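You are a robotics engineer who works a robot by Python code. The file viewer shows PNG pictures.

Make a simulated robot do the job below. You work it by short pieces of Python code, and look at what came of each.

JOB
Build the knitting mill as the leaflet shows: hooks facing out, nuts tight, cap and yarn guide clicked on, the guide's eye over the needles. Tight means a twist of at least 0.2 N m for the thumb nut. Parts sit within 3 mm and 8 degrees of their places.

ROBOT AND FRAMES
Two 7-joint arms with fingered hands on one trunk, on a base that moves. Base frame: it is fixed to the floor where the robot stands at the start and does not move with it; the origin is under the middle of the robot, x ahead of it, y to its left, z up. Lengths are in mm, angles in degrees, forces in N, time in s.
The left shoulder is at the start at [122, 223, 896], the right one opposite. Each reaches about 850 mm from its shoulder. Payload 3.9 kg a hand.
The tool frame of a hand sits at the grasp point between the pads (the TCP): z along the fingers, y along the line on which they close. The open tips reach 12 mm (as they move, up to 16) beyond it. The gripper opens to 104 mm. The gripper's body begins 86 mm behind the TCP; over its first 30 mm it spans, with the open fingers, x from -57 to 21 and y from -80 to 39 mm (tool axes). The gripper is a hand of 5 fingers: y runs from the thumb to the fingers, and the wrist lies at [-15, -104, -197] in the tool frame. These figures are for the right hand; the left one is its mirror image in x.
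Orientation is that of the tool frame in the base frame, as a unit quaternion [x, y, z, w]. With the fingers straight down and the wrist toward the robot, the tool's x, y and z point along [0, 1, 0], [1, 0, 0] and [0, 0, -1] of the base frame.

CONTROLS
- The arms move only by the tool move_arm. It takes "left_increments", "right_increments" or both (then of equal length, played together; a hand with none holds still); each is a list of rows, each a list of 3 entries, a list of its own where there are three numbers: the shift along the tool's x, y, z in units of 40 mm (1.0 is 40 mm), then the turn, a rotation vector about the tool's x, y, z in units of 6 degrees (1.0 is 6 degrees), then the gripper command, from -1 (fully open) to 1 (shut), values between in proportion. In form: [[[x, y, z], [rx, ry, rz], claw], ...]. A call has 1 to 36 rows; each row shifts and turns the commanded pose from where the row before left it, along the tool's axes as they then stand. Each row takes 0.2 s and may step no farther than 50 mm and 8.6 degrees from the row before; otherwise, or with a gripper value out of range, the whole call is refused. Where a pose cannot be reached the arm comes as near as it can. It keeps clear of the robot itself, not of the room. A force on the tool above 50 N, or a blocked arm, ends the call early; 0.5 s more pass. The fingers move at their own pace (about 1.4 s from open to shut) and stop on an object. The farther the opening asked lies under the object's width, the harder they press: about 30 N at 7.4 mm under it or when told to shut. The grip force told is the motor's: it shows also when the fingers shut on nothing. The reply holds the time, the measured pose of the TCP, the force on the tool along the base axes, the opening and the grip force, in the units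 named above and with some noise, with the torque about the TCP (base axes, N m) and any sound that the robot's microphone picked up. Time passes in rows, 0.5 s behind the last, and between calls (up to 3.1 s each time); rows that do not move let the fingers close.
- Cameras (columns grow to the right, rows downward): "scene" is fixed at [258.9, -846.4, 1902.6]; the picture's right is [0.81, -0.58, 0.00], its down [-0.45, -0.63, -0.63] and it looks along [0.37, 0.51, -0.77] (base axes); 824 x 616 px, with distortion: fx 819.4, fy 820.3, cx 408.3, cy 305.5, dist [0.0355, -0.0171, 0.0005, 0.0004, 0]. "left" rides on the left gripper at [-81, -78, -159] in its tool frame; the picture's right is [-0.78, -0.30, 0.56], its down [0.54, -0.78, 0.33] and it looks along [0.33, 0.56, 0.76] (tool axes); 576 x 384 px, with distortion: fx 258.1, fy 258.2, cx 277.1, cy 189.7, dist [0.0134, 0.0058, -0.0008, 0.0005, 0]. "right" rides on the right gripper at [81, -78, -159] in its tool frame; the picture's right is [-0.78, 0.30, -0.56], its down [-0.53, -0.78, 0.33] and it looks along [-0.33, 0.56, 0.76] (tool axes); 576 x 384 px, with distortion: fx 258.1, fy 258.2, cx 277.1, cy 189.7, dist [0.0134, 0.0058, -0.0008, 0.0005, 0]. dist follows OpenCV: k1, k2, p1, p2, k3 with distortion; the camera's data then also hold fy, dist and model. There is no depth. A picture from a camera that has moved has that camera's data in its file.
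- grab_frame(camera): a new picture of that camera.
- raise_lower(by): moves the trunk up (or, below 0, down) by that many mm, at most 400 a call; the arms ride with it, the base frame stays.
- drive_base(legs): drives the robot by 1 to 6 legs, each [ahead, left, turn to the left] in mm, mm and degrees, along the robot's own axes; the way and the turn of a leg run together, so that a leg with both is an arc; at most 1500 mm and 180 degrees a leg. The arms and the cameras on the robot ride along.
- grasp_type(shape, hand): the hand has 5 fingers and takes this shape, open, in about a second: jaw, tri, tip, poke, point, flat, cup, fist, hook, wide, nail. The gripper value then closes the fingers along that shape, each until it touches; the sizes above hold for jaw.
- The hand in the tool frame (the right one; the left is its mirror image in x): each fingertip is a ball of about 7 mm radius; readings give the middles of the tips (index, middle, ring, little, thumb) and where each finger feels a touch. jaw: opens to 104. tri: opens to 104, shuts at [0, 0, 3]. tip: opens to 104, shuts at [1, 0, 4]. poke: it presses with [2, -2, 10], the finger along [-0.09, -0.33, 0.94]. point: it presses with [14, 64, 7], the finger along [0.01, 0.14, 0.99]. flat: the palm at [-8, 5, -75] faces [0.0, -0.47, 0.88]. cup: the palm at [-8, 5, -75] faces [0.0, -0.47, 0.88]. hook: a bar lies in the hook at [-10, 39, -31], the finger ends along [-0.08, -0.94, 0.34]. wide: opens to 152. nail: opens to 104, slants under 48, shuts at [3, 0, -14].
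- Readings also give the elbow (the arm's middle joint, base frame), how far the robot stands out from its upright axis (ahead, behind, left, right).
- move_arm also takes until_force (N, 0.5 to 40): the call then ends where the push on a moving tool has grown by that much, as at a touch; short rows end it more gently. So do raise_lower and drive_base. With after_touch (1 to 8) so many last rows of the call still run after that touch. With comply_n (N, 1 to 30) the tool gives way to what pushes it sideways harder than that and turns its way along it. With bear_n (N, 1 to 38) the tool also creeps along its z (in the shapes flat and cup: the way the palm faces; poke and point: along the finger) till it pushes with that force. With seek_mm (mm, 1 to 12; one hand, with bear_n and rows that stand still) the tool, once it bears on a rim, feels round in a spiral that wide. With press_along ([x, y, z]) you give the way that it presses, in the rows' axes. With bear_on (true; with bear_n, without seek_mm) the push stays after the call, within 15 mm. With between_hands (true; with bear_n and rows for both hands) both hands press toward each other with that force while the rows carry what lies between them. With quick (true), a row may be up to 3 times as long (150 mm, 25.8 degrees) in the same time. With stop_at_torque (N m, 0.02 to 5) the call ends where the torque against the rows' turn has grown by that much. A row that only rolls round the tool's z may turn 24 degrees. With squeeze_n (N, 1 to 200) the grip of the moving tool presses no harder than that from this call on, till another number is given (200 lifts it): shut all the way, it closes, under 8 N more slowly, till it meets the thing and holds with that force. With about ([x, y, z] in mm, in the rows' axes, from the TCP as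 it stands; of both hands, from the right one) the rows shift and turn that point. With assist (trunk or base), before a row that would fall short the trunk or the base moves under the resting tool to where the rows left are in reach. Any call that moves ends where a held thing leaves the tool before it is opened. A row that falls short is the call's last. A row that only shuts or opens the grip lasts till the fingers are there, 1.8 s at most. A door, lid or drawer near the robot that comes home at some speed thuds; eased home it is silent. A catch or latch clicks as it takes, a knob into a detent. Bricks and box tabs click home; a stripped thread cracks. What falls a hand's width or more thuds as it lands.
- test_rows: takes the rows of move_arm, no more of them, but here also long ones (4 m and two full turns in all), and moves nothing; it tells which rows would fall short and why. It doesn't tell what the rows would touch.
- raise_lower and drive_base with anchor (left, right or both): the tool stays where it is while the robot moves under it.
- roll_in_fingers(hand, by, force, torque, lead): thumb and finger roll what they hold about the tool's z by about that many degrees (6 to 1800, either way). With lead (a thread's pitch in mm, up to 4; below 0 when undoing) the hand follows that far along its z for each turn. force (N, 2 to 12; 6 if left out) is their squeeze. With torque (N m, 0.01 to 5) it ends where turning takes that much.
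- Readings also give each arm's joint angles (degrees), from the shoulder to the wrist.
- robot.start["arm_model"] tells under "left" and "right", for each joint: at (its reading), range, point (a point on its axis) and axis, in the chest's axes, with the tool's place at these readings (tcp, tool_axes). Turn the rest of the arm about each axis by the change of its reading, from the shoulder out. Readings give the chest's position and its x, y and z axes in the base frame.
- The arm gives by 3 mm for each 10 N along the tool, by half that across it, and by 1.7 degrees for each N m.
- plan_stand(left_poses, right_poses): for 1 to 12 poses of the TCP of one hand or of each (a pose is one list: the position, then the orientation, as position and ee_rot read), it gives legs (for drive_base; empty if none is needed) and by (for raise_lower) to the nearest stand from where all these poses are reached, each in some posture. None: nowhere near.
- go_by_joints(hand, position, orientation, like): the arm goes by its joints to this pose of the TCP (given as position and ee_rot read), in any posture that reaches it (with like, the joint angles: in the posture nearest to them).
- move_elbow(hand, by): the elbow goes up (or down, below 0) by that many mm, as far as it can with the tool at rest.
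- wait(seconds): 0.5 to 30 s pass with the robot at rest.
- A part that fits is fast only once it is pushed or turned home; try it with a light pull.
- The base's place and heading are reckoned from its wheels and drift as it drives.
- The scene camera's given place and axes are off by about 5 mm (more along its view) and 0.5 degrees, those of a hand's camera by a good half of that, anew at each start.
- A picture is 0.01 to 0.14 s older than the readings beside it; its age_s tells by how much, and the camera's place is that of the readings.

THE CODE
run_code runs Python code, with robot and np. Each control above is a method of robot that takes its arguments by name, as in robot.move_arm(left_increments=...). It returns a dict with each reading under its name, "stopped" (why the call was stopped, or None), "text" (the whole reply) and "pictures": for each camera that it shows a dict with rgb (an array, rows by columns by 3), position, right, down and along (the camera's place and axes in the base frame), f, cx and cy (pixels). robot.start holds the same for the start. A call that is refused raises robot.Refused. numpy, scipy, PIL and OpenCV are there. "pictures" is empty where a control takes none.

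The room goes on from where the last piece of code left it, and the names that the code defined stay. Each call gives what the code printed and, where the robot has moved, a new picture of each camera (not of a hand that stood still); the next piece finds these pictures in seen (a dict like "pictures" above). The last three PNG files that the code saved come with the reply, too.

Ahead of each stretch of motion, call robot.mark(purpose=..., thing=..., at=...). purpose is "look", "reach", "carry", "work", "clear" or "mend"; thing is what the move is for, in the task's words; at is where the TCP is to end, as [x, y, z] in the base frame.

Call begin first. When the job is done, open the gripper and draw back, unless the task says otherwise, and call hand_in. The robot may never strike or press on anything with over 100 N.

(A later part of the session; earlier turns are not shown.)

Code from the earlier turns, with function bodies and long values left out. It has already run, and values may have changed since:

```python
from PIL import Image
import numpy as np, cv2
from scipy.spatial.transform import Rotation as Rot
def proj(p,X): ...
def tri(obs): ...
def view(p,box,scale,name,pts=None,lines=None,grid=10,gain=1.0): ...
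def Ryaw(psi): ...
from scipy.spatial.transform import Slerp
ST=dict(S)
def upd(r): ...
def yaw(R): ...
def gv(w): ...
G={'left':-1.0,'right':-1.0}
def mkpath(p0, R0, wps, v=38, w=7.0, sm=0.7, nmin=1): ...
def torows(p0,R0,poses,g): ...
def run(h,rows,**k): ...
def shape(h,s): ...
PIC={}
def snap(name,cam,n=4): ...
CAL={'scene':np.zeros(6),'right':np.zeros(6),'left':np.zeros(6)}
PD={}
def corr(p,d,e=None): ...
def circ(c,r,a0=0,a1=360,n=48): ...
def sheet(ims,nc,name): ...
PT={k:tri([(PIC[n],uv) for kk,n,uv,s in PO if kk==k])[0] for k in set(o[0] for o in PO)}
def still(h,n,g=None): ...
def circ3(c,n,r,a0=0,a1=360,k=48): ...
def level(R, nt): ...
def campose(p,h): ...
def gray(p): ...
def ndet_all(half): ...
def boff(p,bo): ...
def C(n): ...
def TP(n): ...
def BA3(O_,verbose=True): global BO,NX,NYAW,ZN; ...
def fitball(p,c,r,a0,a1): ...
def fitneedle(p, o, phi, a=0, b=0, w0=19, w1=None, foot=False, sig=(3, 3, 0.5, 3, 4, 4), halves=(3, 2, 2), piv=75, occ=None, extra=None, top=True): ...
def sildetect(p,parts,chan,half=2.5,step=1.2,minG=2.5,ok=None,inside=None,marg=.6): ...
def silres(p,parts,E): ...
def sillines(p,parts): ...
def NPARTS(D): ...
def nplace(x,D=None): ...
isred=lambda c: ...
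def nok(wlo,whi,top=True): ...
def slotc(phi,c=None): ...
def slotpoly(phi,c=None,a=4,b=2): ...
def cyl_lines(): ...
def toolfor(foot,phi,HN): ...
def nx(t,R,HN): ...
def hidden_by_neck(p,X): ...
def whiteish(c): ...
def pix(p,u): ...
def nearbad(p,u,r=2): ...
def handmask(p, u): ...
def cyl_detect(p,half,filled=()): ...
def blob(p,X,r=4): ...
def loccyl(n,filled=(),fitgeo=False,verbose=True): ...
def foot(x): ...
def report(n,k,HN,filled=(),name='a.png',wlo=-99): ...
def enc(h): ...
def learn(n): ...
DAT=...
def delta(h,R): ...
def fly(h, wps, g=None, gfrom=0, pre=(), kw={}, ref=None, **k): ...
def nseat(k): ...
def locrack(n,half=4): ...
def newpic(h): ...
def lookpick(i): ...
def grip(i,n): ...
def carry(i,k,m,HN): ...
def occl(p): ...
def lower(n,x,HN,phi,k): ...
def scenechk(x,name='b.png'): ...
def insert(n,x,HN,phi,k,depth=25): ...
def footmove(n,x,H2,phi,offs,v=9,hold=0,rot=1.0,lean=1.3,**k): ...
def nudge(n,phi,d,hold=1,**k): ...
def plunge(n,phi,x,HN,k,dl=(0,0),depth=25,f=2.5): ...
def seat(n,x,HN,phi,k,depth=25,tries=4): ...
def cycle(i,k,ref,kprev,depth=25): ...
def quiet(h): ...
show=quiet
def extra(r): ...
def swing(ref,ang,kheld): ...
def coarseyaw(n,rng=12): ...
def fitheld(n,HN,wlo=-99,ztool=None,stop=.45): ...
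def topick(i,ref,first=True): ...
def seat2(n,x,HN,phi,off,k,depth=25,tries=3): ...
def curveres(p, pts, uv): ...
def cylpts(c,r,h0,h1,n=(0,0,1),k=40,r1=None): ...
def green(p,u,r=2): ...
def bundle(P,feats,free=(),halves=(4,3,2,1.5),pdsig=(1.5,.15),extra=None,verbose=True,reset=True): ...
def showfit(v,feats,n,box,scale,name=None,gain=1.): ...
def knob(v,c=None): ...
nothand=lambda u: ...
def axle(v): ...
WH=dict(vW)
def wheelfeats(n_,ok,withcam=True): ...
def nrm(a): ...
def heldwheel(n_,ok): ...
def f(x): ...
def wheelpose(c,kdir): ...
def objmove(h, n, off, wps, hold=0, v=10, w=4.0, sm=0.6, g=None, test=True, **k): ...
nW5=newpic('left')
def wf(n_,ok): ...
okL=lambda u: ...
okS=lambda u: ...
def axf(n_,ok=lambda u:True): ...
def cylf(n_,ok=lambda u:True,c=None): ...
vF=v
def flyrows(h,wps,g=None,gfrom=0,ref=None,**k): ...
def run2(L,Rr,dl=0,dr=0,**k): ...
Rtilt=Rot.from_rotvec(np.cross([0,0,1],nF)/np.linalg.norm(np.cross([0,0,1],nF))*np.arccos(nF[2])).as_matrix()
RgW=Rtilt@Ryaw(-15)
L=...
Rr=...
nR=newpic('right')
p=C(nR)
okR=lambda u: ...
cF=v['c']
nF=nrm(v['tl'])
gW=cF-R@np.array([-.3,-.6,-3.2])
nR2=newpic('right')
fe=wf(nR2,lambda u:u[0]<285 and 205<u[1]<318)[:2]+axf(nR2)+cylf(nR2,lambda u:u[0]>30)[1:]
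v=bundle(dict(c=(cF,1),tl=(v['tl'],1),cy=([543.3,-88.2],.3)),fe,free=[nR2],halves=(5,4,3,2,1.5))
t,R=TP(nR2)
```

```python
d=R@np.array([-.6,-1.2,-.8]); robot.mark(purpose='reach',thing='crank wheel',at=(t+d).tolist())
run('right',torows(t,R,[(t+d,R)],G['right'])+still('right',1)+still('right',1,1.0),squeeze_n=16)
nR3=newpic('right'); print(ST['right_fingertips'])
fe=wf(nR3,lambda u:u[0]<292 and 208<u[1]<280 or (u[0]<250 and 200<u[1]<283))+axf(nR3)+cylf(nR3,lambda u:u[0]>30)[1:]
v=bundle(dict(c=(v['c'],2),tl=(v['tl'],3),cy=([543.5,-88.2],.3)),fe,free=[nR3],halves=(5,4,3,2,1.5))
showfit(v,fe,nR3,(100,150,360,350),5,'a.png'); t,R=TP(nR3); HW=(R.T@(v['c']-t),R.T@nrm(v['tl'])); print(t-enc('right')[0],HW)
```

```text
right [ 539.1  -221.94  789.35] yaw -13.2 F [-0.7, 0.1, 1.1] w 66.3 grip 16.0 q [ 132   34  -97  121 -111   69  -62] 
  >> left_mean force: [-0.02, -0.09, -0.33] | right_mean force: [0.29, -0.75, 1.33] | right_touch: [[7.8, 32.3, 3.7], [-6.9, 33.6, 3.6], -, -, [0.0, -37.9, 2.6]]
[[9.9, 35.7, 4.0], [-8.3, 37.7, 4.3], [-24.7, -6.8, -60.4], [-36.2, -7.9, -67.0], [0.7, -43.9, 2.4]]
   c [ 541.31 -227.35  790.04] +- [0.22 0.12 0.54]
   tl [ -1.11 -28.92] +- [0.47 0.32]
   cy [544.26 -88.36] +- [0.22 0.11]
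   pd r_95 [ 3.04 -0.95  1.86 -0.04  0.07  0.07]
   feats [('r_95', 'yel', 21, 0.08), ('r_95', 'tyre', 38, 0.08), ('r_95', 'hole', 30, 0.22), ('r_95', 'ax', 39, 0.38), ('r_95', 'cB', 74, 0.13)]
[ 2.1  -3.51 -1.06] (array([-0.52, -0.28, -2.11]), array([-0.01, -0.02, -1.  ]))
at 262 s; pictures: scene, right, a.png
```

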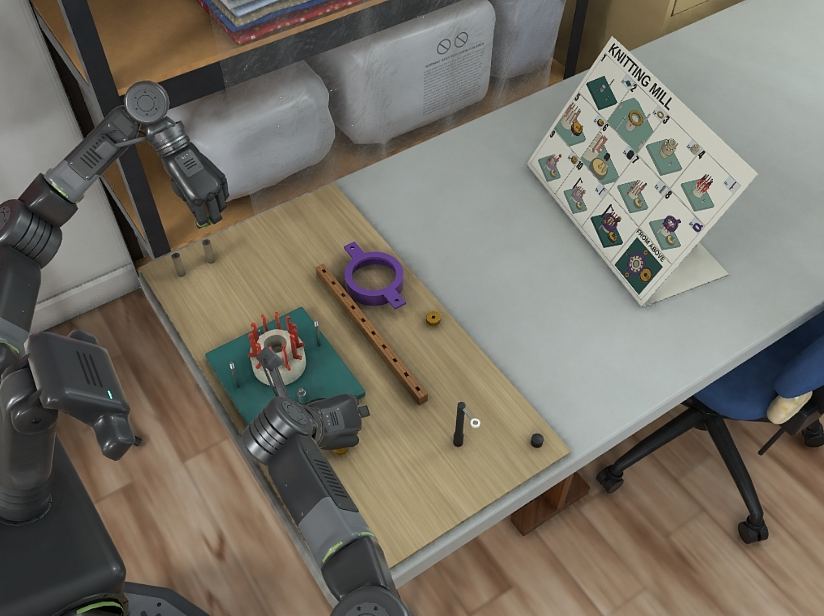

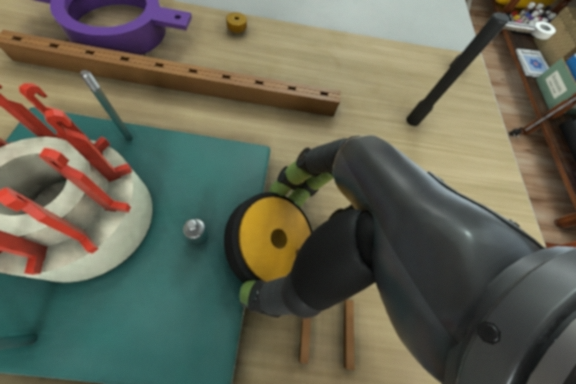

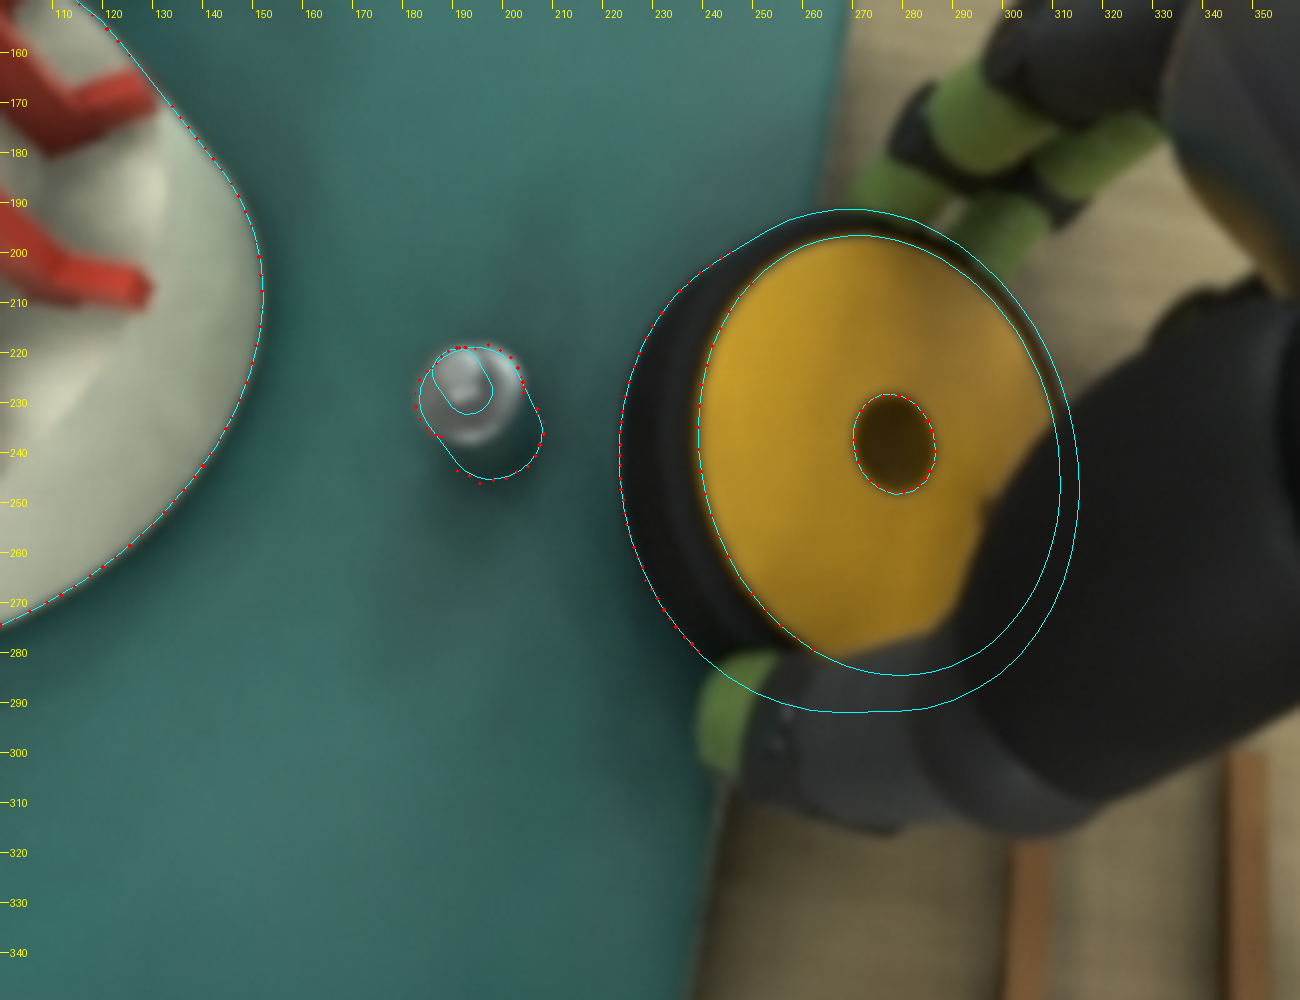

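```python
cW=v['c'].copy(); Kt=R.T@np.array([-7.9,-16.9,-9.2]); Kt-=(Kt@HW[1])*HW[1]; KD=Kt/np.linalg.norm(Kt)
ct=np.r_[PT['axle'][:2]+[0,-2.5],835.]; tg,Rt=wheelpose(ct,-92.5); print(tg,yaw(Rt))
sl=Slerp([0,1],Rot.from_matrix([R,Rt]))
robot.mark(purpose='carry',thing='crank wheel',at=(tg+[0,2.5,-35]).tolist())
objmove('right',nR3,HW[0],[(cW+[0,-1,12],R,6),(cW+[0,3,36],sl(.5).as_matrix()),([540,-195,840],sl(.9).as_matrix()),(ct,Rt,7)],v=12,w=5)
nR4=newpic('right'); snap('sc15','scene',6); print(ST['right_fingertips'])
def wheelover(n_,HW,axok=None):
    PD[n_]=np.zeros(6); t,R=TP(n_); c0=t+R@HW[0]; n0=R@HW[1]
    fe=wf(n_,lambda u:u[0]<300 and 204<u[1]<278 and (u[0]<290 or u[1]<232) or (u[0]<265 and 190<u[1]<280))+cylf(n_,lambda u:u[0]>20 and u[0]<225)
    fe+=[dict(n=n_,kind='c',t='cam',f=lambda v:circ(WH['cam'],WH['rc'],n=70),sig=1.)]
    if axok: fe+=axf(n_,axok)
    q=C(n_); u=blob(q,PT['nutA'],4)
    if u is not None: fe.append(dict(n=n_,kind='p',t='nA',f=lambda v:PT['nutA'],uv=u,sig=.7))
    def ex(v,Q): tt,RR=campose(corr(Q[n_],-CAL['right']),'right'); return np.array([((RR.T@(v['c']-tt))[2]-HW[0][2])/.4])
    v=bundle(dict(c=(c0,4),tl=(np.degrees(np.arcsin(n0[:2])),3),cy=([543.4,-88.2],.4)),fe,free=[n_],halves=(5,4,3,2,1.5),extra=ex)
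    t,R=TP(n_); H2=(R.T@(v['c']-t),R.T@nrm(v['tl'])); hub=v['c']-21.6*nrm(v['tl']); print('in tool',H2,'hub bottom - axle',hub-PT['axle'])
    return v,fe,H2
v,fe,H2=wheelover(nR4,HW); showfit(v,fe,nR4,(100,150,360,350),5,'a.png'); view(C('sc15'),(250,330,360,440),8,'b.png',lines=[circ3(v['c'],nrm(v['tl']),31.4)])
```

```text
[ 539.86 -170.6   832.87] 4.8840779683935756
right [ 539.01 -168.49  832.63] yaw 4.5 F [1.1, 0.2, -0.6] w 64.7 grip 15.9 q [143  13 -97 103 -98  81 -93] 
  >> right_touch: [[7.7, 31.1, 3.9], [-7.4, 33.2, 4.1], -, -, [-0.7, -37.8, 2.9]]
[[9.9, 35.7, 4.0], [-8.3, 37.7, 4.3], [-24.8, -4.9, -65.2], [-37.2, -6.3, -70.2], [0.7, -43.9, 2.4]]
   c [ 541.75 -172.93  836.15] +- [0.44 0.39 0.37]
   tl [ 0.02 -0.16] +- [0.35 0.37]
   cy [543.6  -87.94] +- [0.36 0.37]
   pd r_96 [ 4.03 -1.95  0.74  0.31  0.18  0.27]
   feats [('r_96', 'yel', 30, 0.13), ('r_96', 'tyre', 45, 0.09), ('r_96', 'hole', 29, 0.21), ('r_96', 'cI', 46, 0.12), ('r_96', 'cB', 79, 0.16), ('r_96', 'cam', 36, 0.16), ('r_96', 'nA', 2, 0.3)]
in tool (array([-0.92,  0.03, -1.56]), array([-0.02, -0.03, -1.  ])) hub bottom - axle [ 2.08 -4.27  6.45]
at 267 s; pictures: scene, right, a.png, b.png
```

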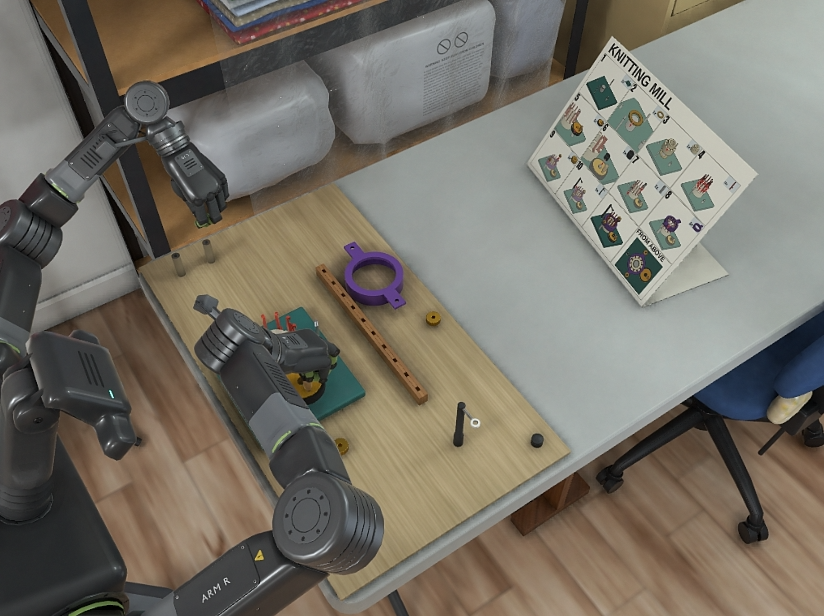

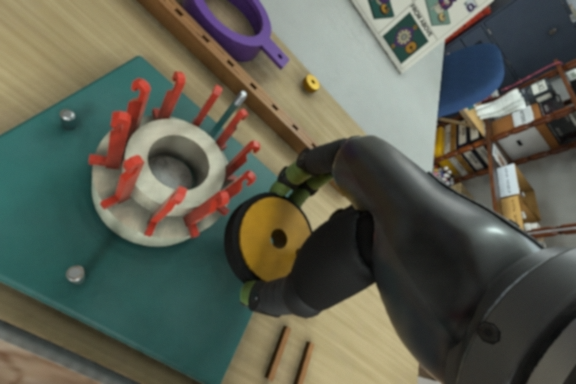

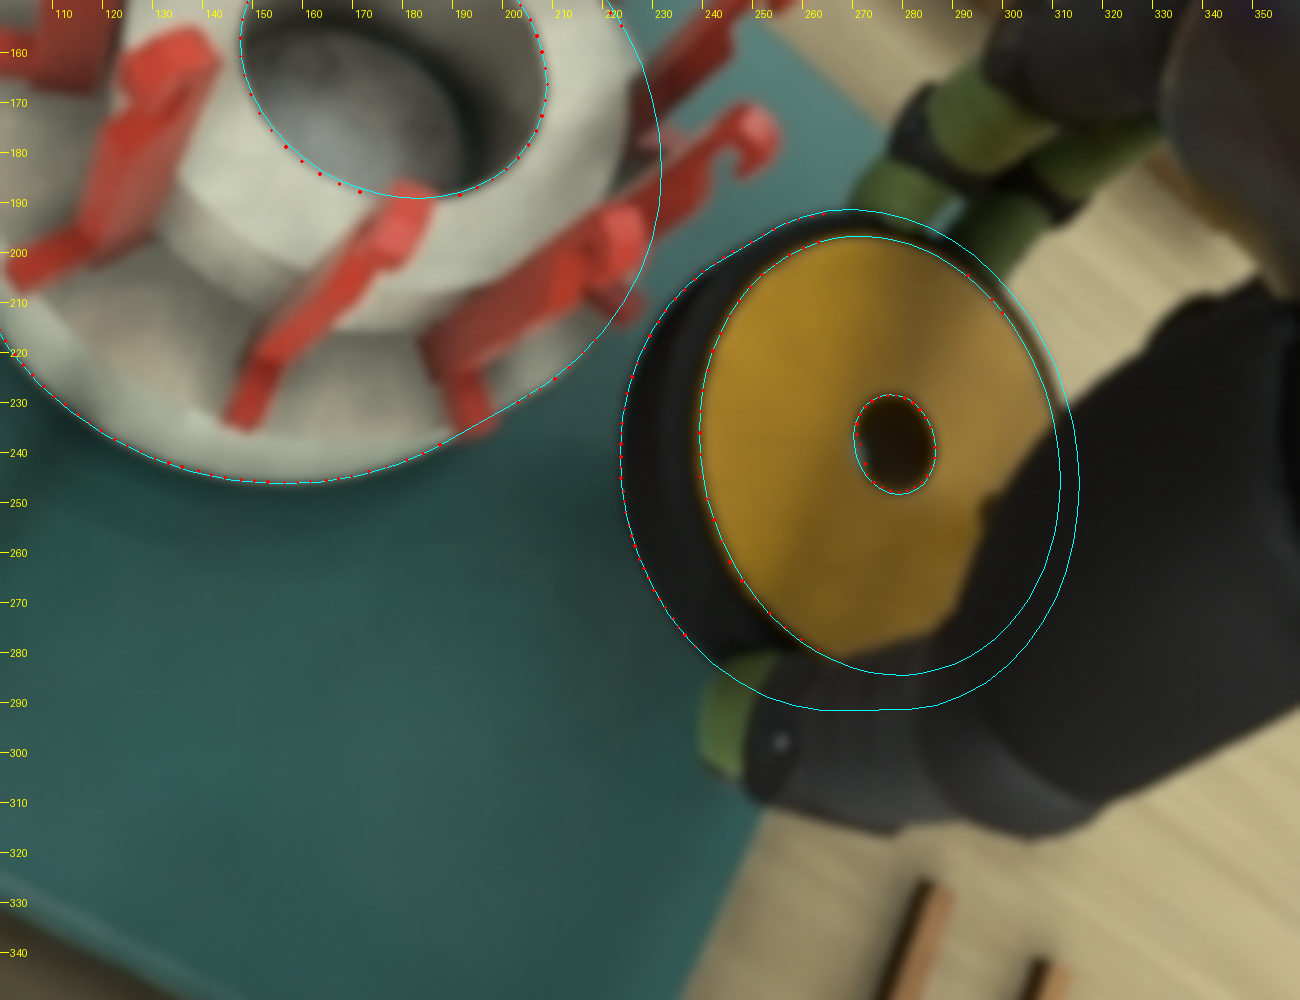

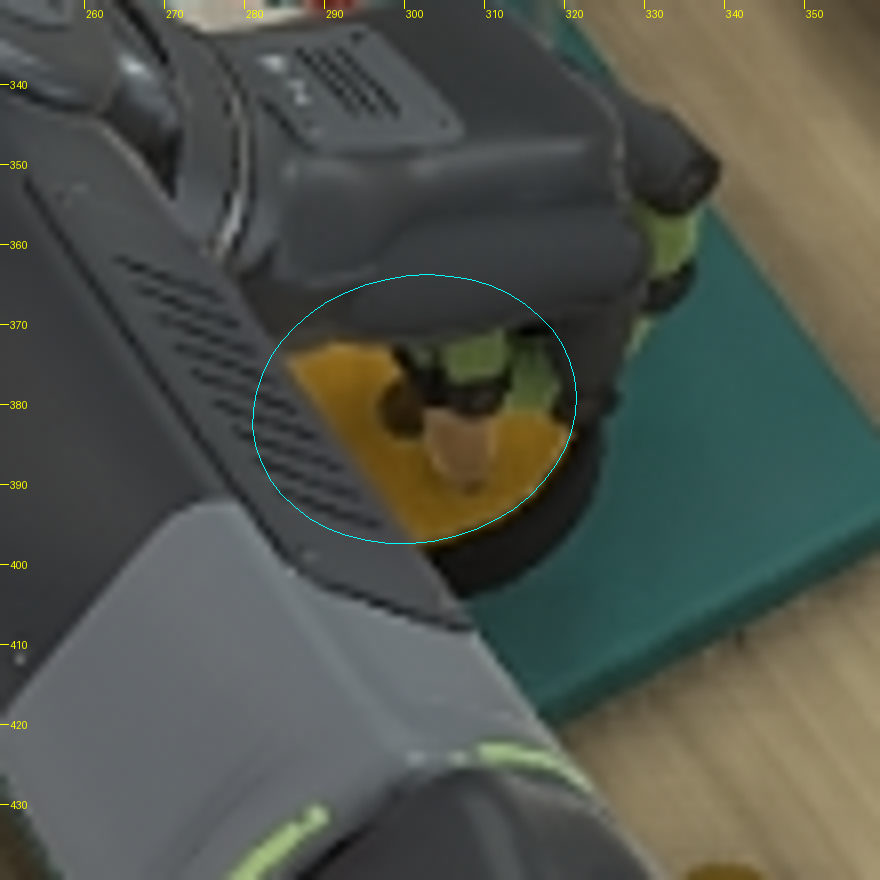

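```python
HW=H2; t,R=TP(nR4); ax=PT['axle'][:2]
objmove('right',nR4,HW[0],[(np.r_[ax+[0,-1.5],832.5],R),(np.r_[ax+[0,-1.0],823.5],R)],v=5,until_force=4)
nR5=newpic('right'); snap('sc15','scene',6)
v,fe,H2=wheelover(nR5,HW); showfit(v,fe,nR5,(100,150,360,350),5,'a.png'); view(C('sc15'),(270,360,340,420),12,'b.png',lines=[circ3(v['c'],nrm(v['tl']),31.4),circ3(v['c'],nrm(v['tl']),7.2)])
```

```text
right [ 537.13 -164.11  821.7 ] yaw 4.5 F [0.5, -0.2, -0.6] w 65.1 grip 16.5 q [ 142   12  -98  104 -100   80  -91] 
  >> right_touch: [[7.8, 32.3, 3.6], [-7.1, 33.3, 3.6], -, -, [1.8, -37.7, 3.2]]
   c [ 540.16 -168.83  823.37] +- [0.44 0.38 0.36]
   tl [-0.19 -2.01] +- [0.34 0.35]
   cy [543.5  -87.99] +- [0.36 0.37]
   pd r_97 [ 3.76 -1.44  2.16  0.33  0.24  0.36]
   feats [('r_97', 'yel', 30, 0.12), ('r_97', 'tyre', 39, 0.15), ('r_97', 'hole', 30, 0.27), ('r_97', 'cI', 42, 0.12), ('r_97', 'cB', 68, 0.2), ('r_97', 'cam', 31, 0.1), ('r_97', 'nA', 2, 0.37)]
in tool (array([-0.77, -0.04, -1.21]), array([-0.05, -0.03, -1.  ])) hub bottom - axle [ 0.57  0.53 -6.31]
at 273 s; pictures: scene, right, a.png, b.png
```

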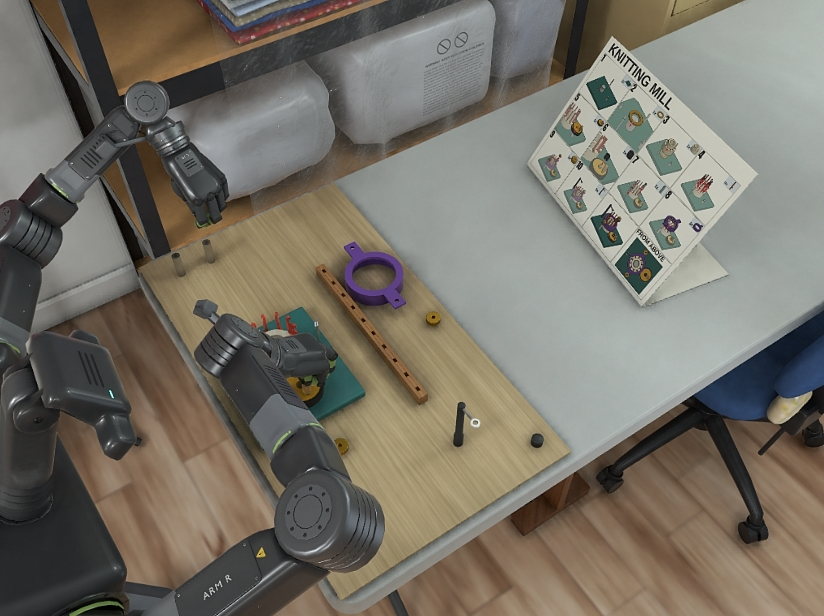

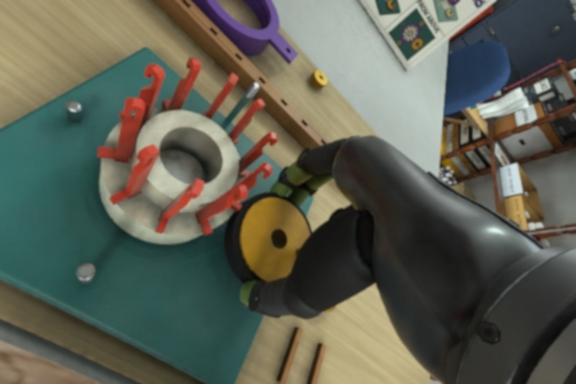

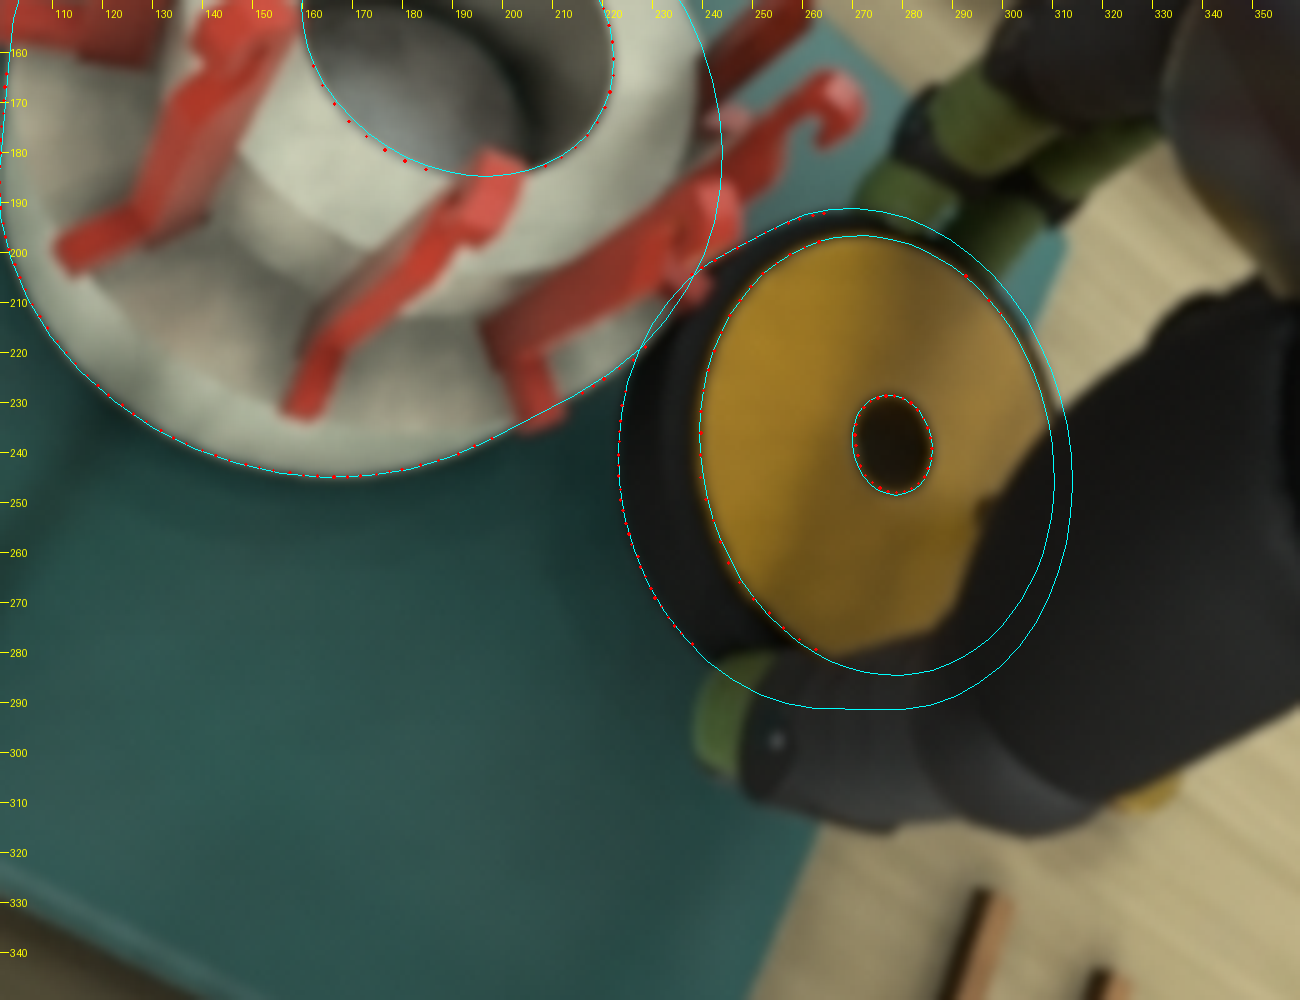

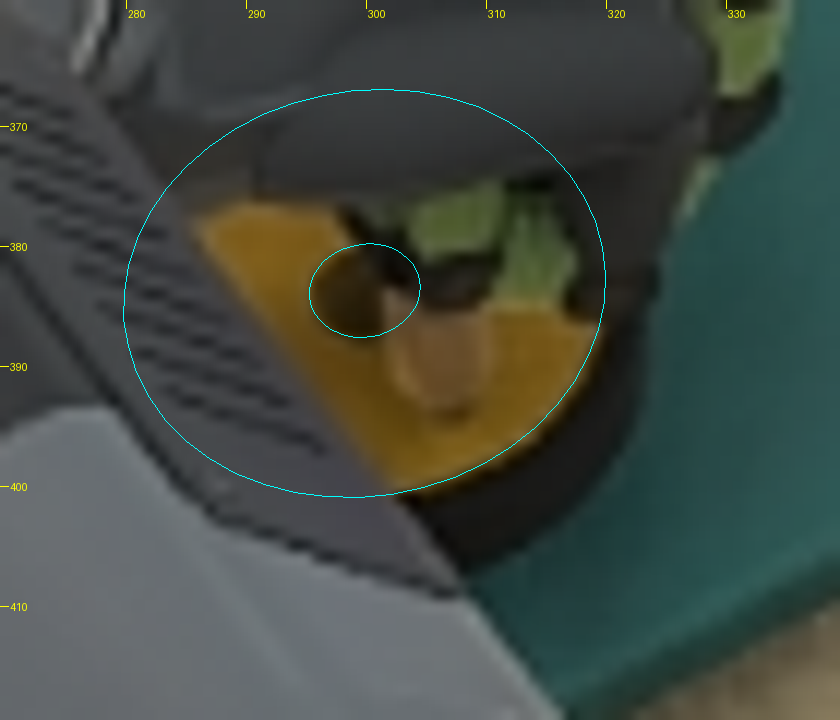

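```python
HW=H2; t,R=TP(nR5); Rl=Slerp([0,1],Rot.from_matrix([R,level(R,HW[1])]))(.5).as_matrix()
objmove('right',nR5,HW[0],[(np.r_[ax+[0,-.2],820],Rl,3),(np.r_[ax+[0,-.2],798.5],Rl)],v=4.5,until_force=6)
nR6=newpic('right'); snap('sc15','scene',6)
v,fe,H2=wheelover(nR6,HW); showfit(v,fe,nR6,(100,150,360,350),5,'a.png'); view(C('sc15'),(270,360,340,420),12,'b.png',lines=[circ3(v['c'],nrm(v['tl']),31.4),circ3(v['c'],nrm(v['tl']),7.2)])
```

```text
right [ 536.23 -164.04  794.43] yaw 4.6 F [1.9, 0.1, 0.3] w 62.8 grip 16.4 q [ 141   11 -101  105 -101   79  -89] 
  >> right_touch: [[8.1, 32.2, 4.2], [-7.9, 33.6, 3.8], -, -, [1.2, -38.2, 3.2]]
   c [ 538.64 -168.98  799.2 ] +- [0.45 0.39 0.41]
   tl [ 0.49 -0.58] +- [0.41 0.51]
   cy [543.32 -88.03] +- [0.38 0.36]
   pd r_98 [ 5.55 -1.14  0.59  0.26  0.3   0.22]
   feats [('r_98', 'yel', 27, 0.15), ('r_98', 'tyre', 16, 0.29), ('r_98', 'hole', 25, 0.42), ('r_98', 'cI', 21, 0.19), ('r_98', 'cB', 70, 0.18), ('r_98', 'cam', 12, 0.06), ('r_98', 'nA', 2, 0.35)]
in tool (array([-0.42, -0.19, -2.22]), array([-0.04, -0.02, -1.  ])) hub bottom - axle [ -1.21  -0.16 -30.5 ]
at 279 s; pictures: scene, right, a.png, b.png
```

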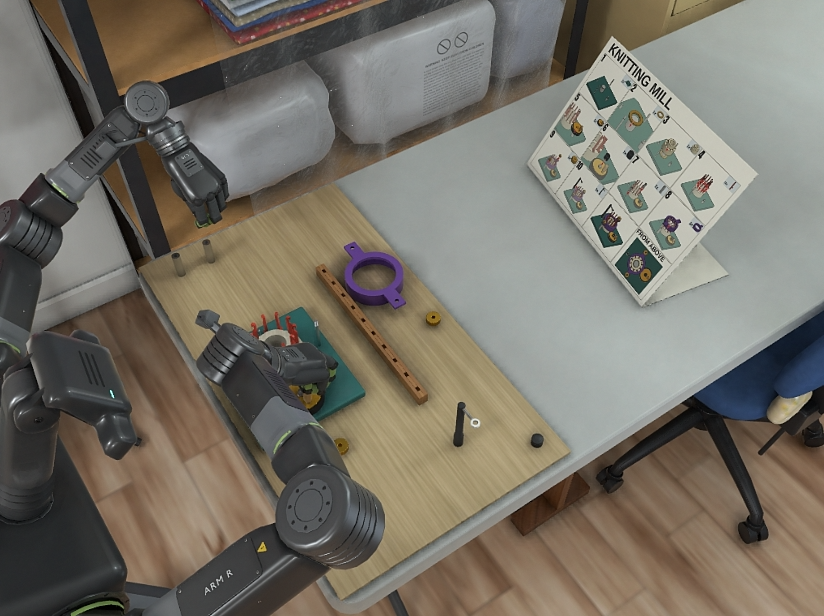

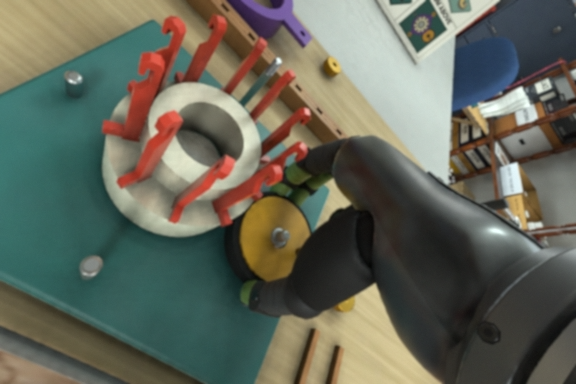

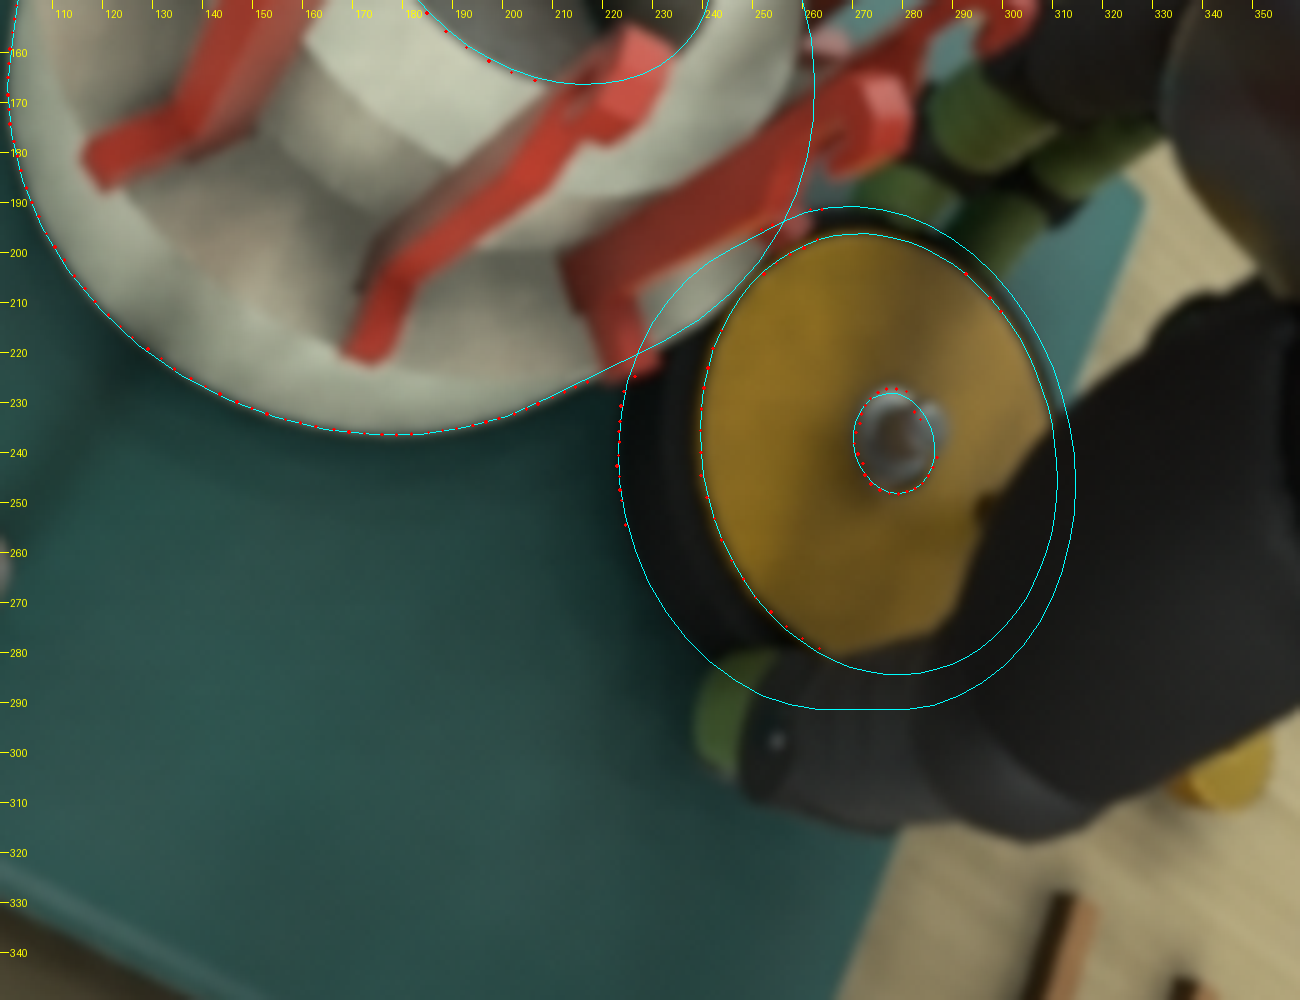

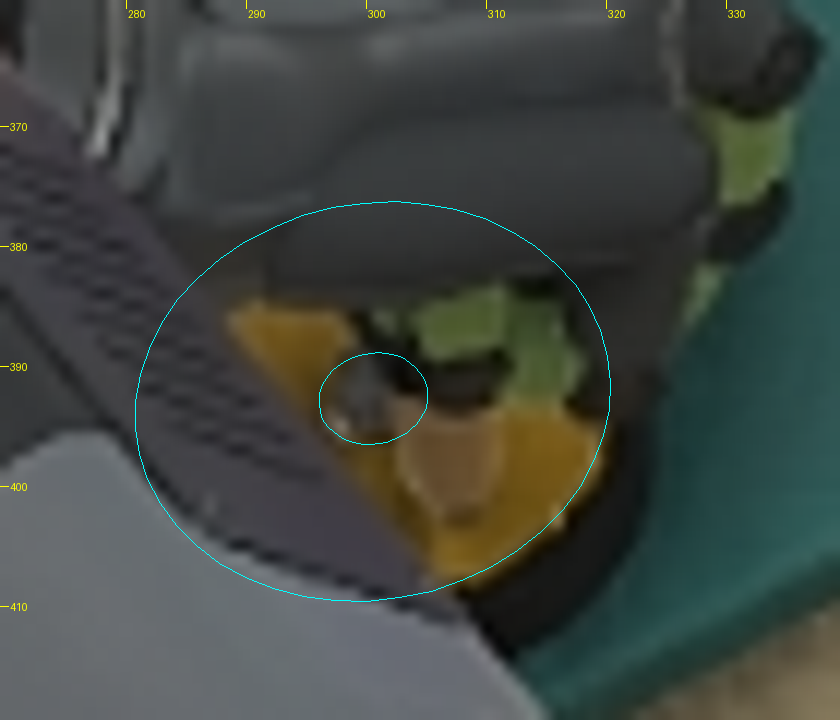

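```python
learn(nR6)
X,res=tri([(C('sc15'),np.array([537.2,438.5])),(C('r_90'),np.array([186.,121.]))]); print(X,res)
ims=[]
for n_ in['sc15','r_90','l_85','r_92','r_94','l_78']:
    q=C(n_); u=proj(q,X)[0]; s=14
    ims.append(view(q,(int(u[0])-s,int(u[1])-s,int(u[0])+s,int(u[1])+s),480/(2*s),None,pts=[X],gain=1.8))
sheet(ims,3,'a.png')
lf=[]
for n_ in['l_86','l_74','l_85']:
    lf.append(Image.fromarray(PIC[n_]['rgb']).crop((0,0,288,200)).resize((864,600),Image.BICUBIC))
view(C('sc10'),(530,90,690,230),8,'b.png')
```

```text
[ 805.73 -440.07  768.21] [ 0.13 -0.35  0.    0.34]
at 281 s; pictures: a.png, b.png
```

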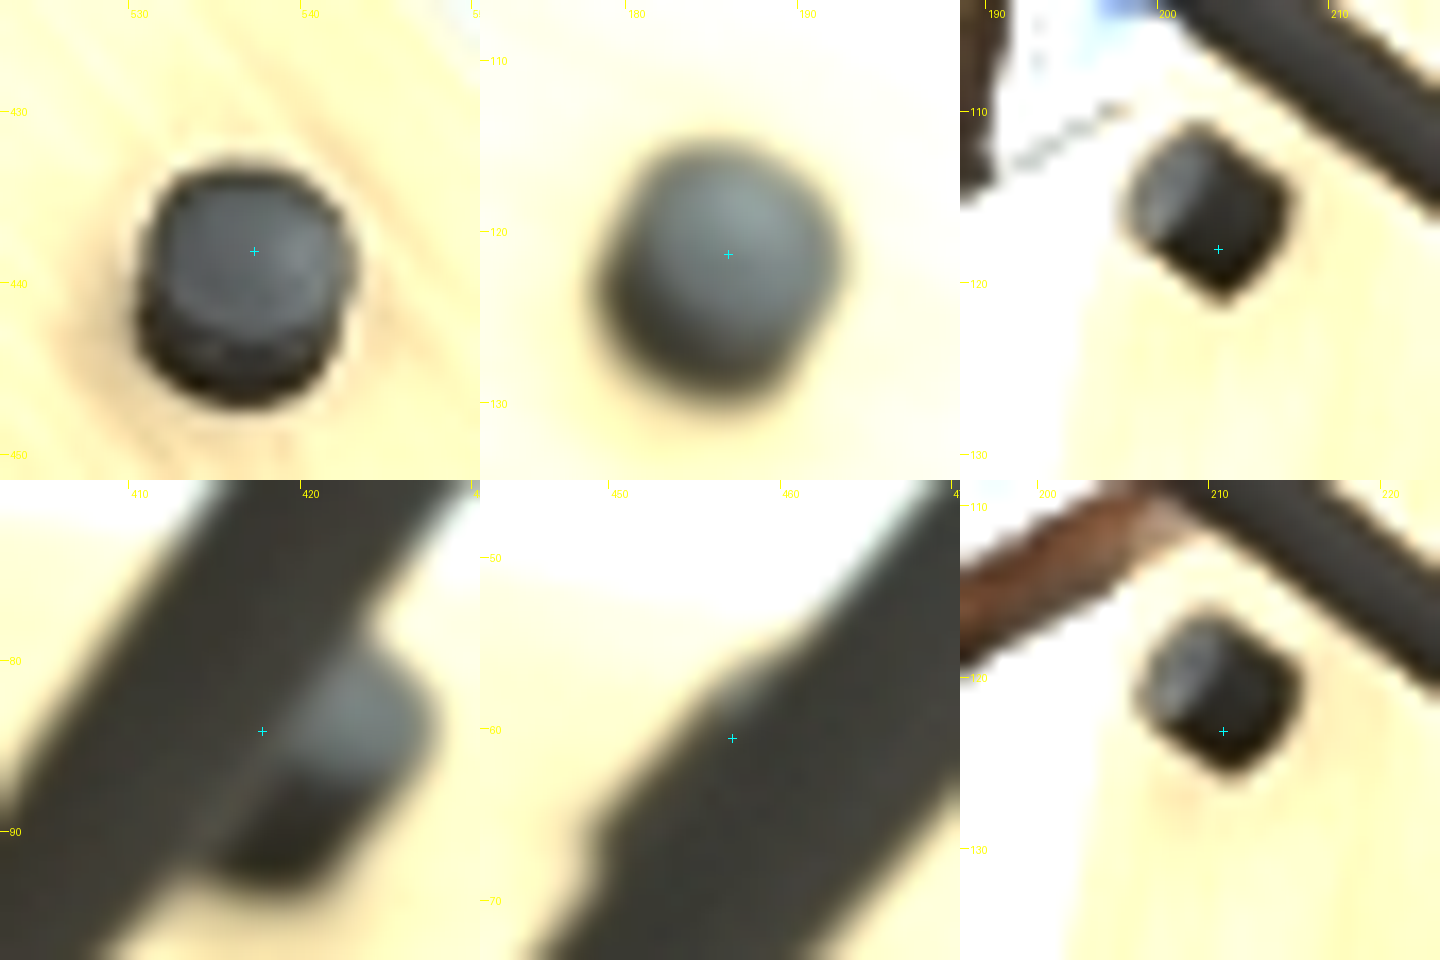

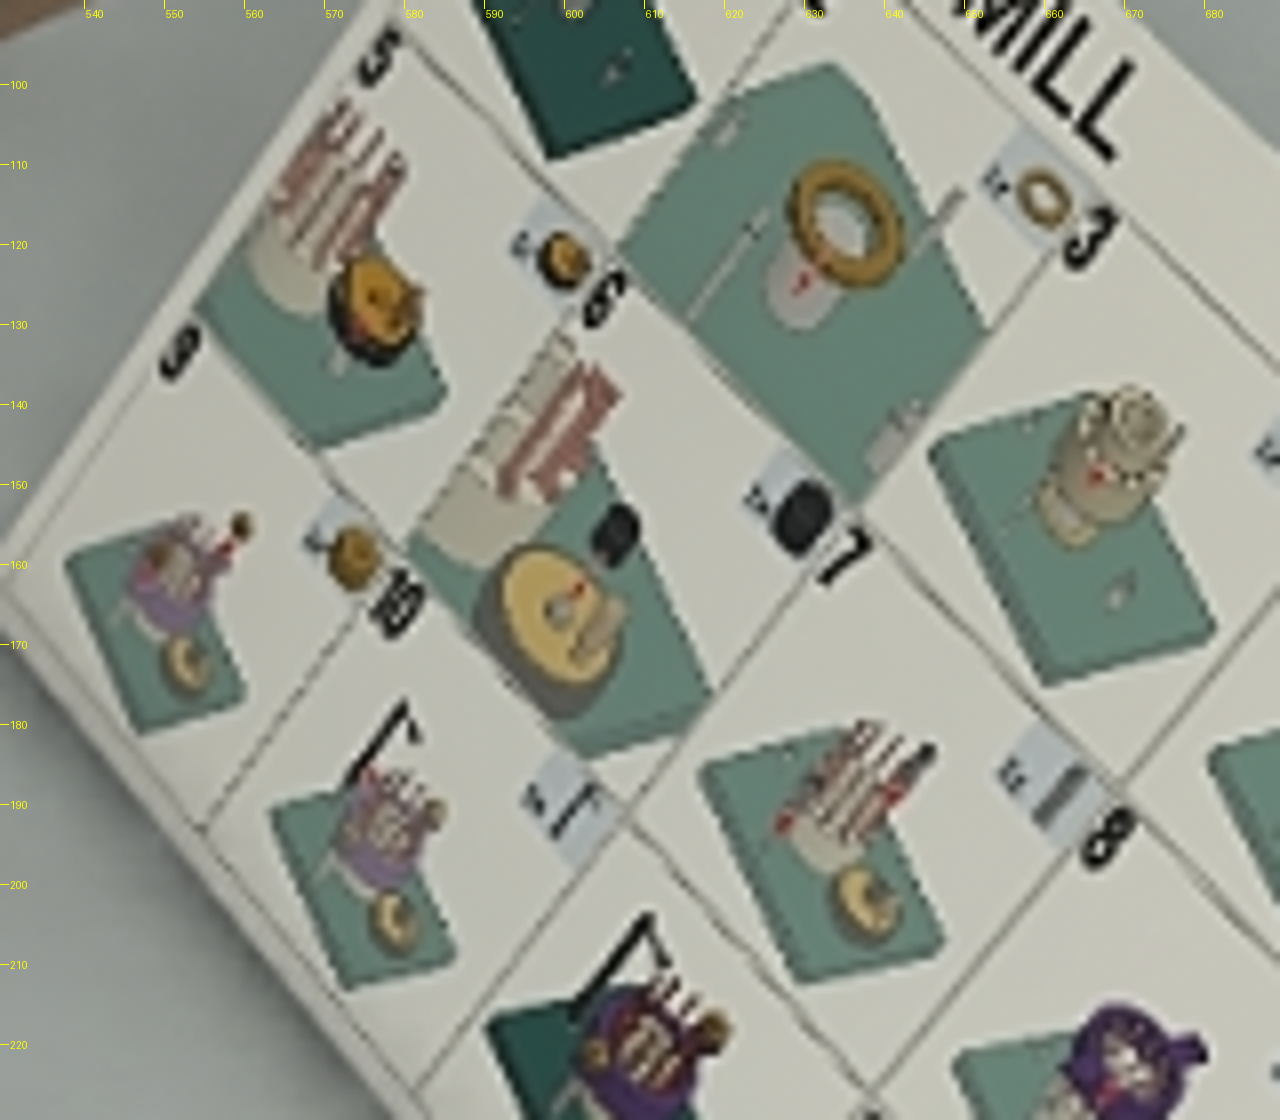

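```python
def capm(v,c=None,n=(0,0,1)):
    c=v['c'] if c is None else c   # c: middle of the top
    return [np.r_[cylpts(c,v['r'],-v['h'],-1.5,n,k=32),circ3(c,n,v['r']-1.5,k=33)[:-1]]]
P=dict(c=([802,-443,777],6),r=(9.5,2),h=(17,4))
fe=[dict(n=n_,kind='s',f=capm,chan=[.33,.33,.33],step=1.) for n_ in('sc15','r_90','l_85','l_78','l_77')]
v=bundle(P,fe,free=['r_90','l_85','l_78','l_77'],reset=False,halves=(5,4,3,2,1.5),extra=lambda v,Q:np.array([(v['c'][2]-v['h']-759.5)/.7])); vC=v
ims=[]
for n_ in('sc15','r_90','l_85'):
    u=proj(C(n_),v['c']-[0,0,8])[0]; s=14; ims.append(showfit(v,fe,n_,(int(u[0])-s,int(u[1])-s,int(u[0])+s,int(u[1])+s),480/(2*s),gain=1.3))
sheet(ims,3,'a.png')
```

```text
c [ 802.9  -441.97  775.04] +- [0.43 0.33 0.85]
   r 9.19 +- 0.09
   h 14.03 +- 0.32
   pd r_90 [ 1.28  1.58 -0.61  0.08 -0.05  0.01]
   pd l_85 [ 0.1   1.81  0.33  0.21 -0.02  0.04]
   pd l_78 [ 0.52  2.19  0.36  0.28 -0.06  0.02]
   pd l_77 [ 0.03  2.4   0.33  0.37 -0.02  0.04]
   feats [('sc15', 's', 38, 0.16), ('r_90', 's', 40, 0.14), ('l_85', 's', 24, 0.05), ('l_78', 's', 23, 0.1), ('l_77', 's', 10, 0.16)]
at 281 s; pictures: a.png
```

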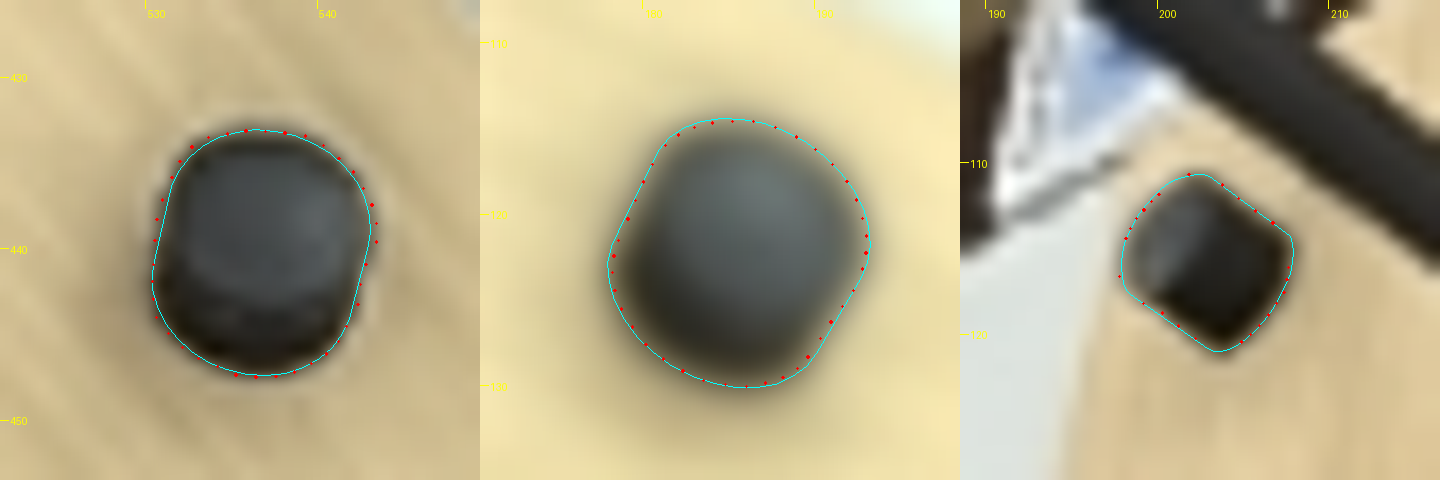

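```python
t,R=TP(nR6); PT['cap']=vC['c'].copy()
robot.mark(purpose='clear',thing='crank wheel',at=(t+[0,0,50]).tolist())
run('right',still('right',1,gv(82)))
Rg=Ryaw(28); hov=PT['cap']+[0,0,45]
robot.mark(purpose='reach',thing='cap',at=(PT['cap']+[0,0,-2]).tolist())
fly('right',[(t+[0,-1,22],R,14),(t+[8,-14,75],R,30),([640,-290,915],Ryaw(15)),([765,-430,912],Rg),(hov+[0,0,30],Rg),(hov,Rg,18)],ref=nR6,v=38,g=gv(60),gfrom=5)
shape('right','tip')
nC=newpic('right'); snap('sc16','scene',8)
view(C('sc16'),(240,305,345,430),8,'b.png',lines=[circ(np.r_[PT['axle'][:2],799.5],31.4)])
fe=[dict(n=n_,kind='s',f=capm,chan=[.33,.33,.33],step=1.) for n_ in('sc15','r_90','l_85','l_78',nC)]
v=bundle(dict(c=(vC['c'],.5),r=(9.2,.5),h=(14,1)),fe,free=[nC],halves=(6,4,3,2,1.5)); t,R=TP(nC); print(R.T@(v['c']-t),t-enc('right')[0])
u=proj(C(nC),v['c'])[0]; showfit(v,fe,nC,(int(u[0])-30,int(u[1])-30,int(u[0])+30,int(u[1])+30),12,'a.png',gain=1.3)
```

```text
right [ 535.67 -164.35  794.46] yaw 4.6 F [1.4, 0.4, 0.9] w 81.4 grip 0.0 q [ 141   11 -101  105 -101   79  -89] 
  >> left_mean force: [-0.08, -0.09, -0.16] | right_mean force: [0.65, 0.3, -0.03]
right hand would fall short: row 13, 14, 15, 16 (row 13: joint 7 at its end (1 is at the shoulder); short by 23.0 mm and 2.0 degrees; another posture of the arm reaches the last pose; with assist the robot looks for a place from which the rows are in reach)
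right fingertips at the last pose, as now bent (base frame): [[839.0, -407.0, 818.0], [847.0, -422.0, 818.0], [806.0, -463.0, 878.0], [810.0, -473.0, 884.0], [758.0, -461.0, 818.0]]
Traceback (most recent call last):
  File "code114", line 6, in <module>
    fly('right',[(t+[0,-1,22],R,14),(t+[8,-14,75],R,30),([640,-290,915],Ryaw(15)),([765,-430,912],Rg),(hov+[0,0,30],Rg),(hov,Rg,18)],ref=nR6,v=38,g=gv(60),gfrom=5)
    ~~~^^^^^^^^^^^^^^^^^^^^^^^^^^^^^^^^^^^^^^^^^^^^^^^^^^^^^^^^^^^^^^^^^^^^^^^^^^^^^^^^^^^^^^^^^^^^^^^^^^^^^^^^^^^^^^^^^^^^^^^^^^^^^^^^^^^^^^^^^^^^^^^^^^^^^^^^^^^^
  File "code57", line 24, in fly
    if 'every row is in reach' not in tr['text']: print(tr['text']); raise RuntimeError('out of reach')
                                                                     ^^^^^^^^^^^^^^^^^^^^^^^^^^^^^^^^^^
RuntimeError: out of reach
at 283 s; pictures: scene, right
```

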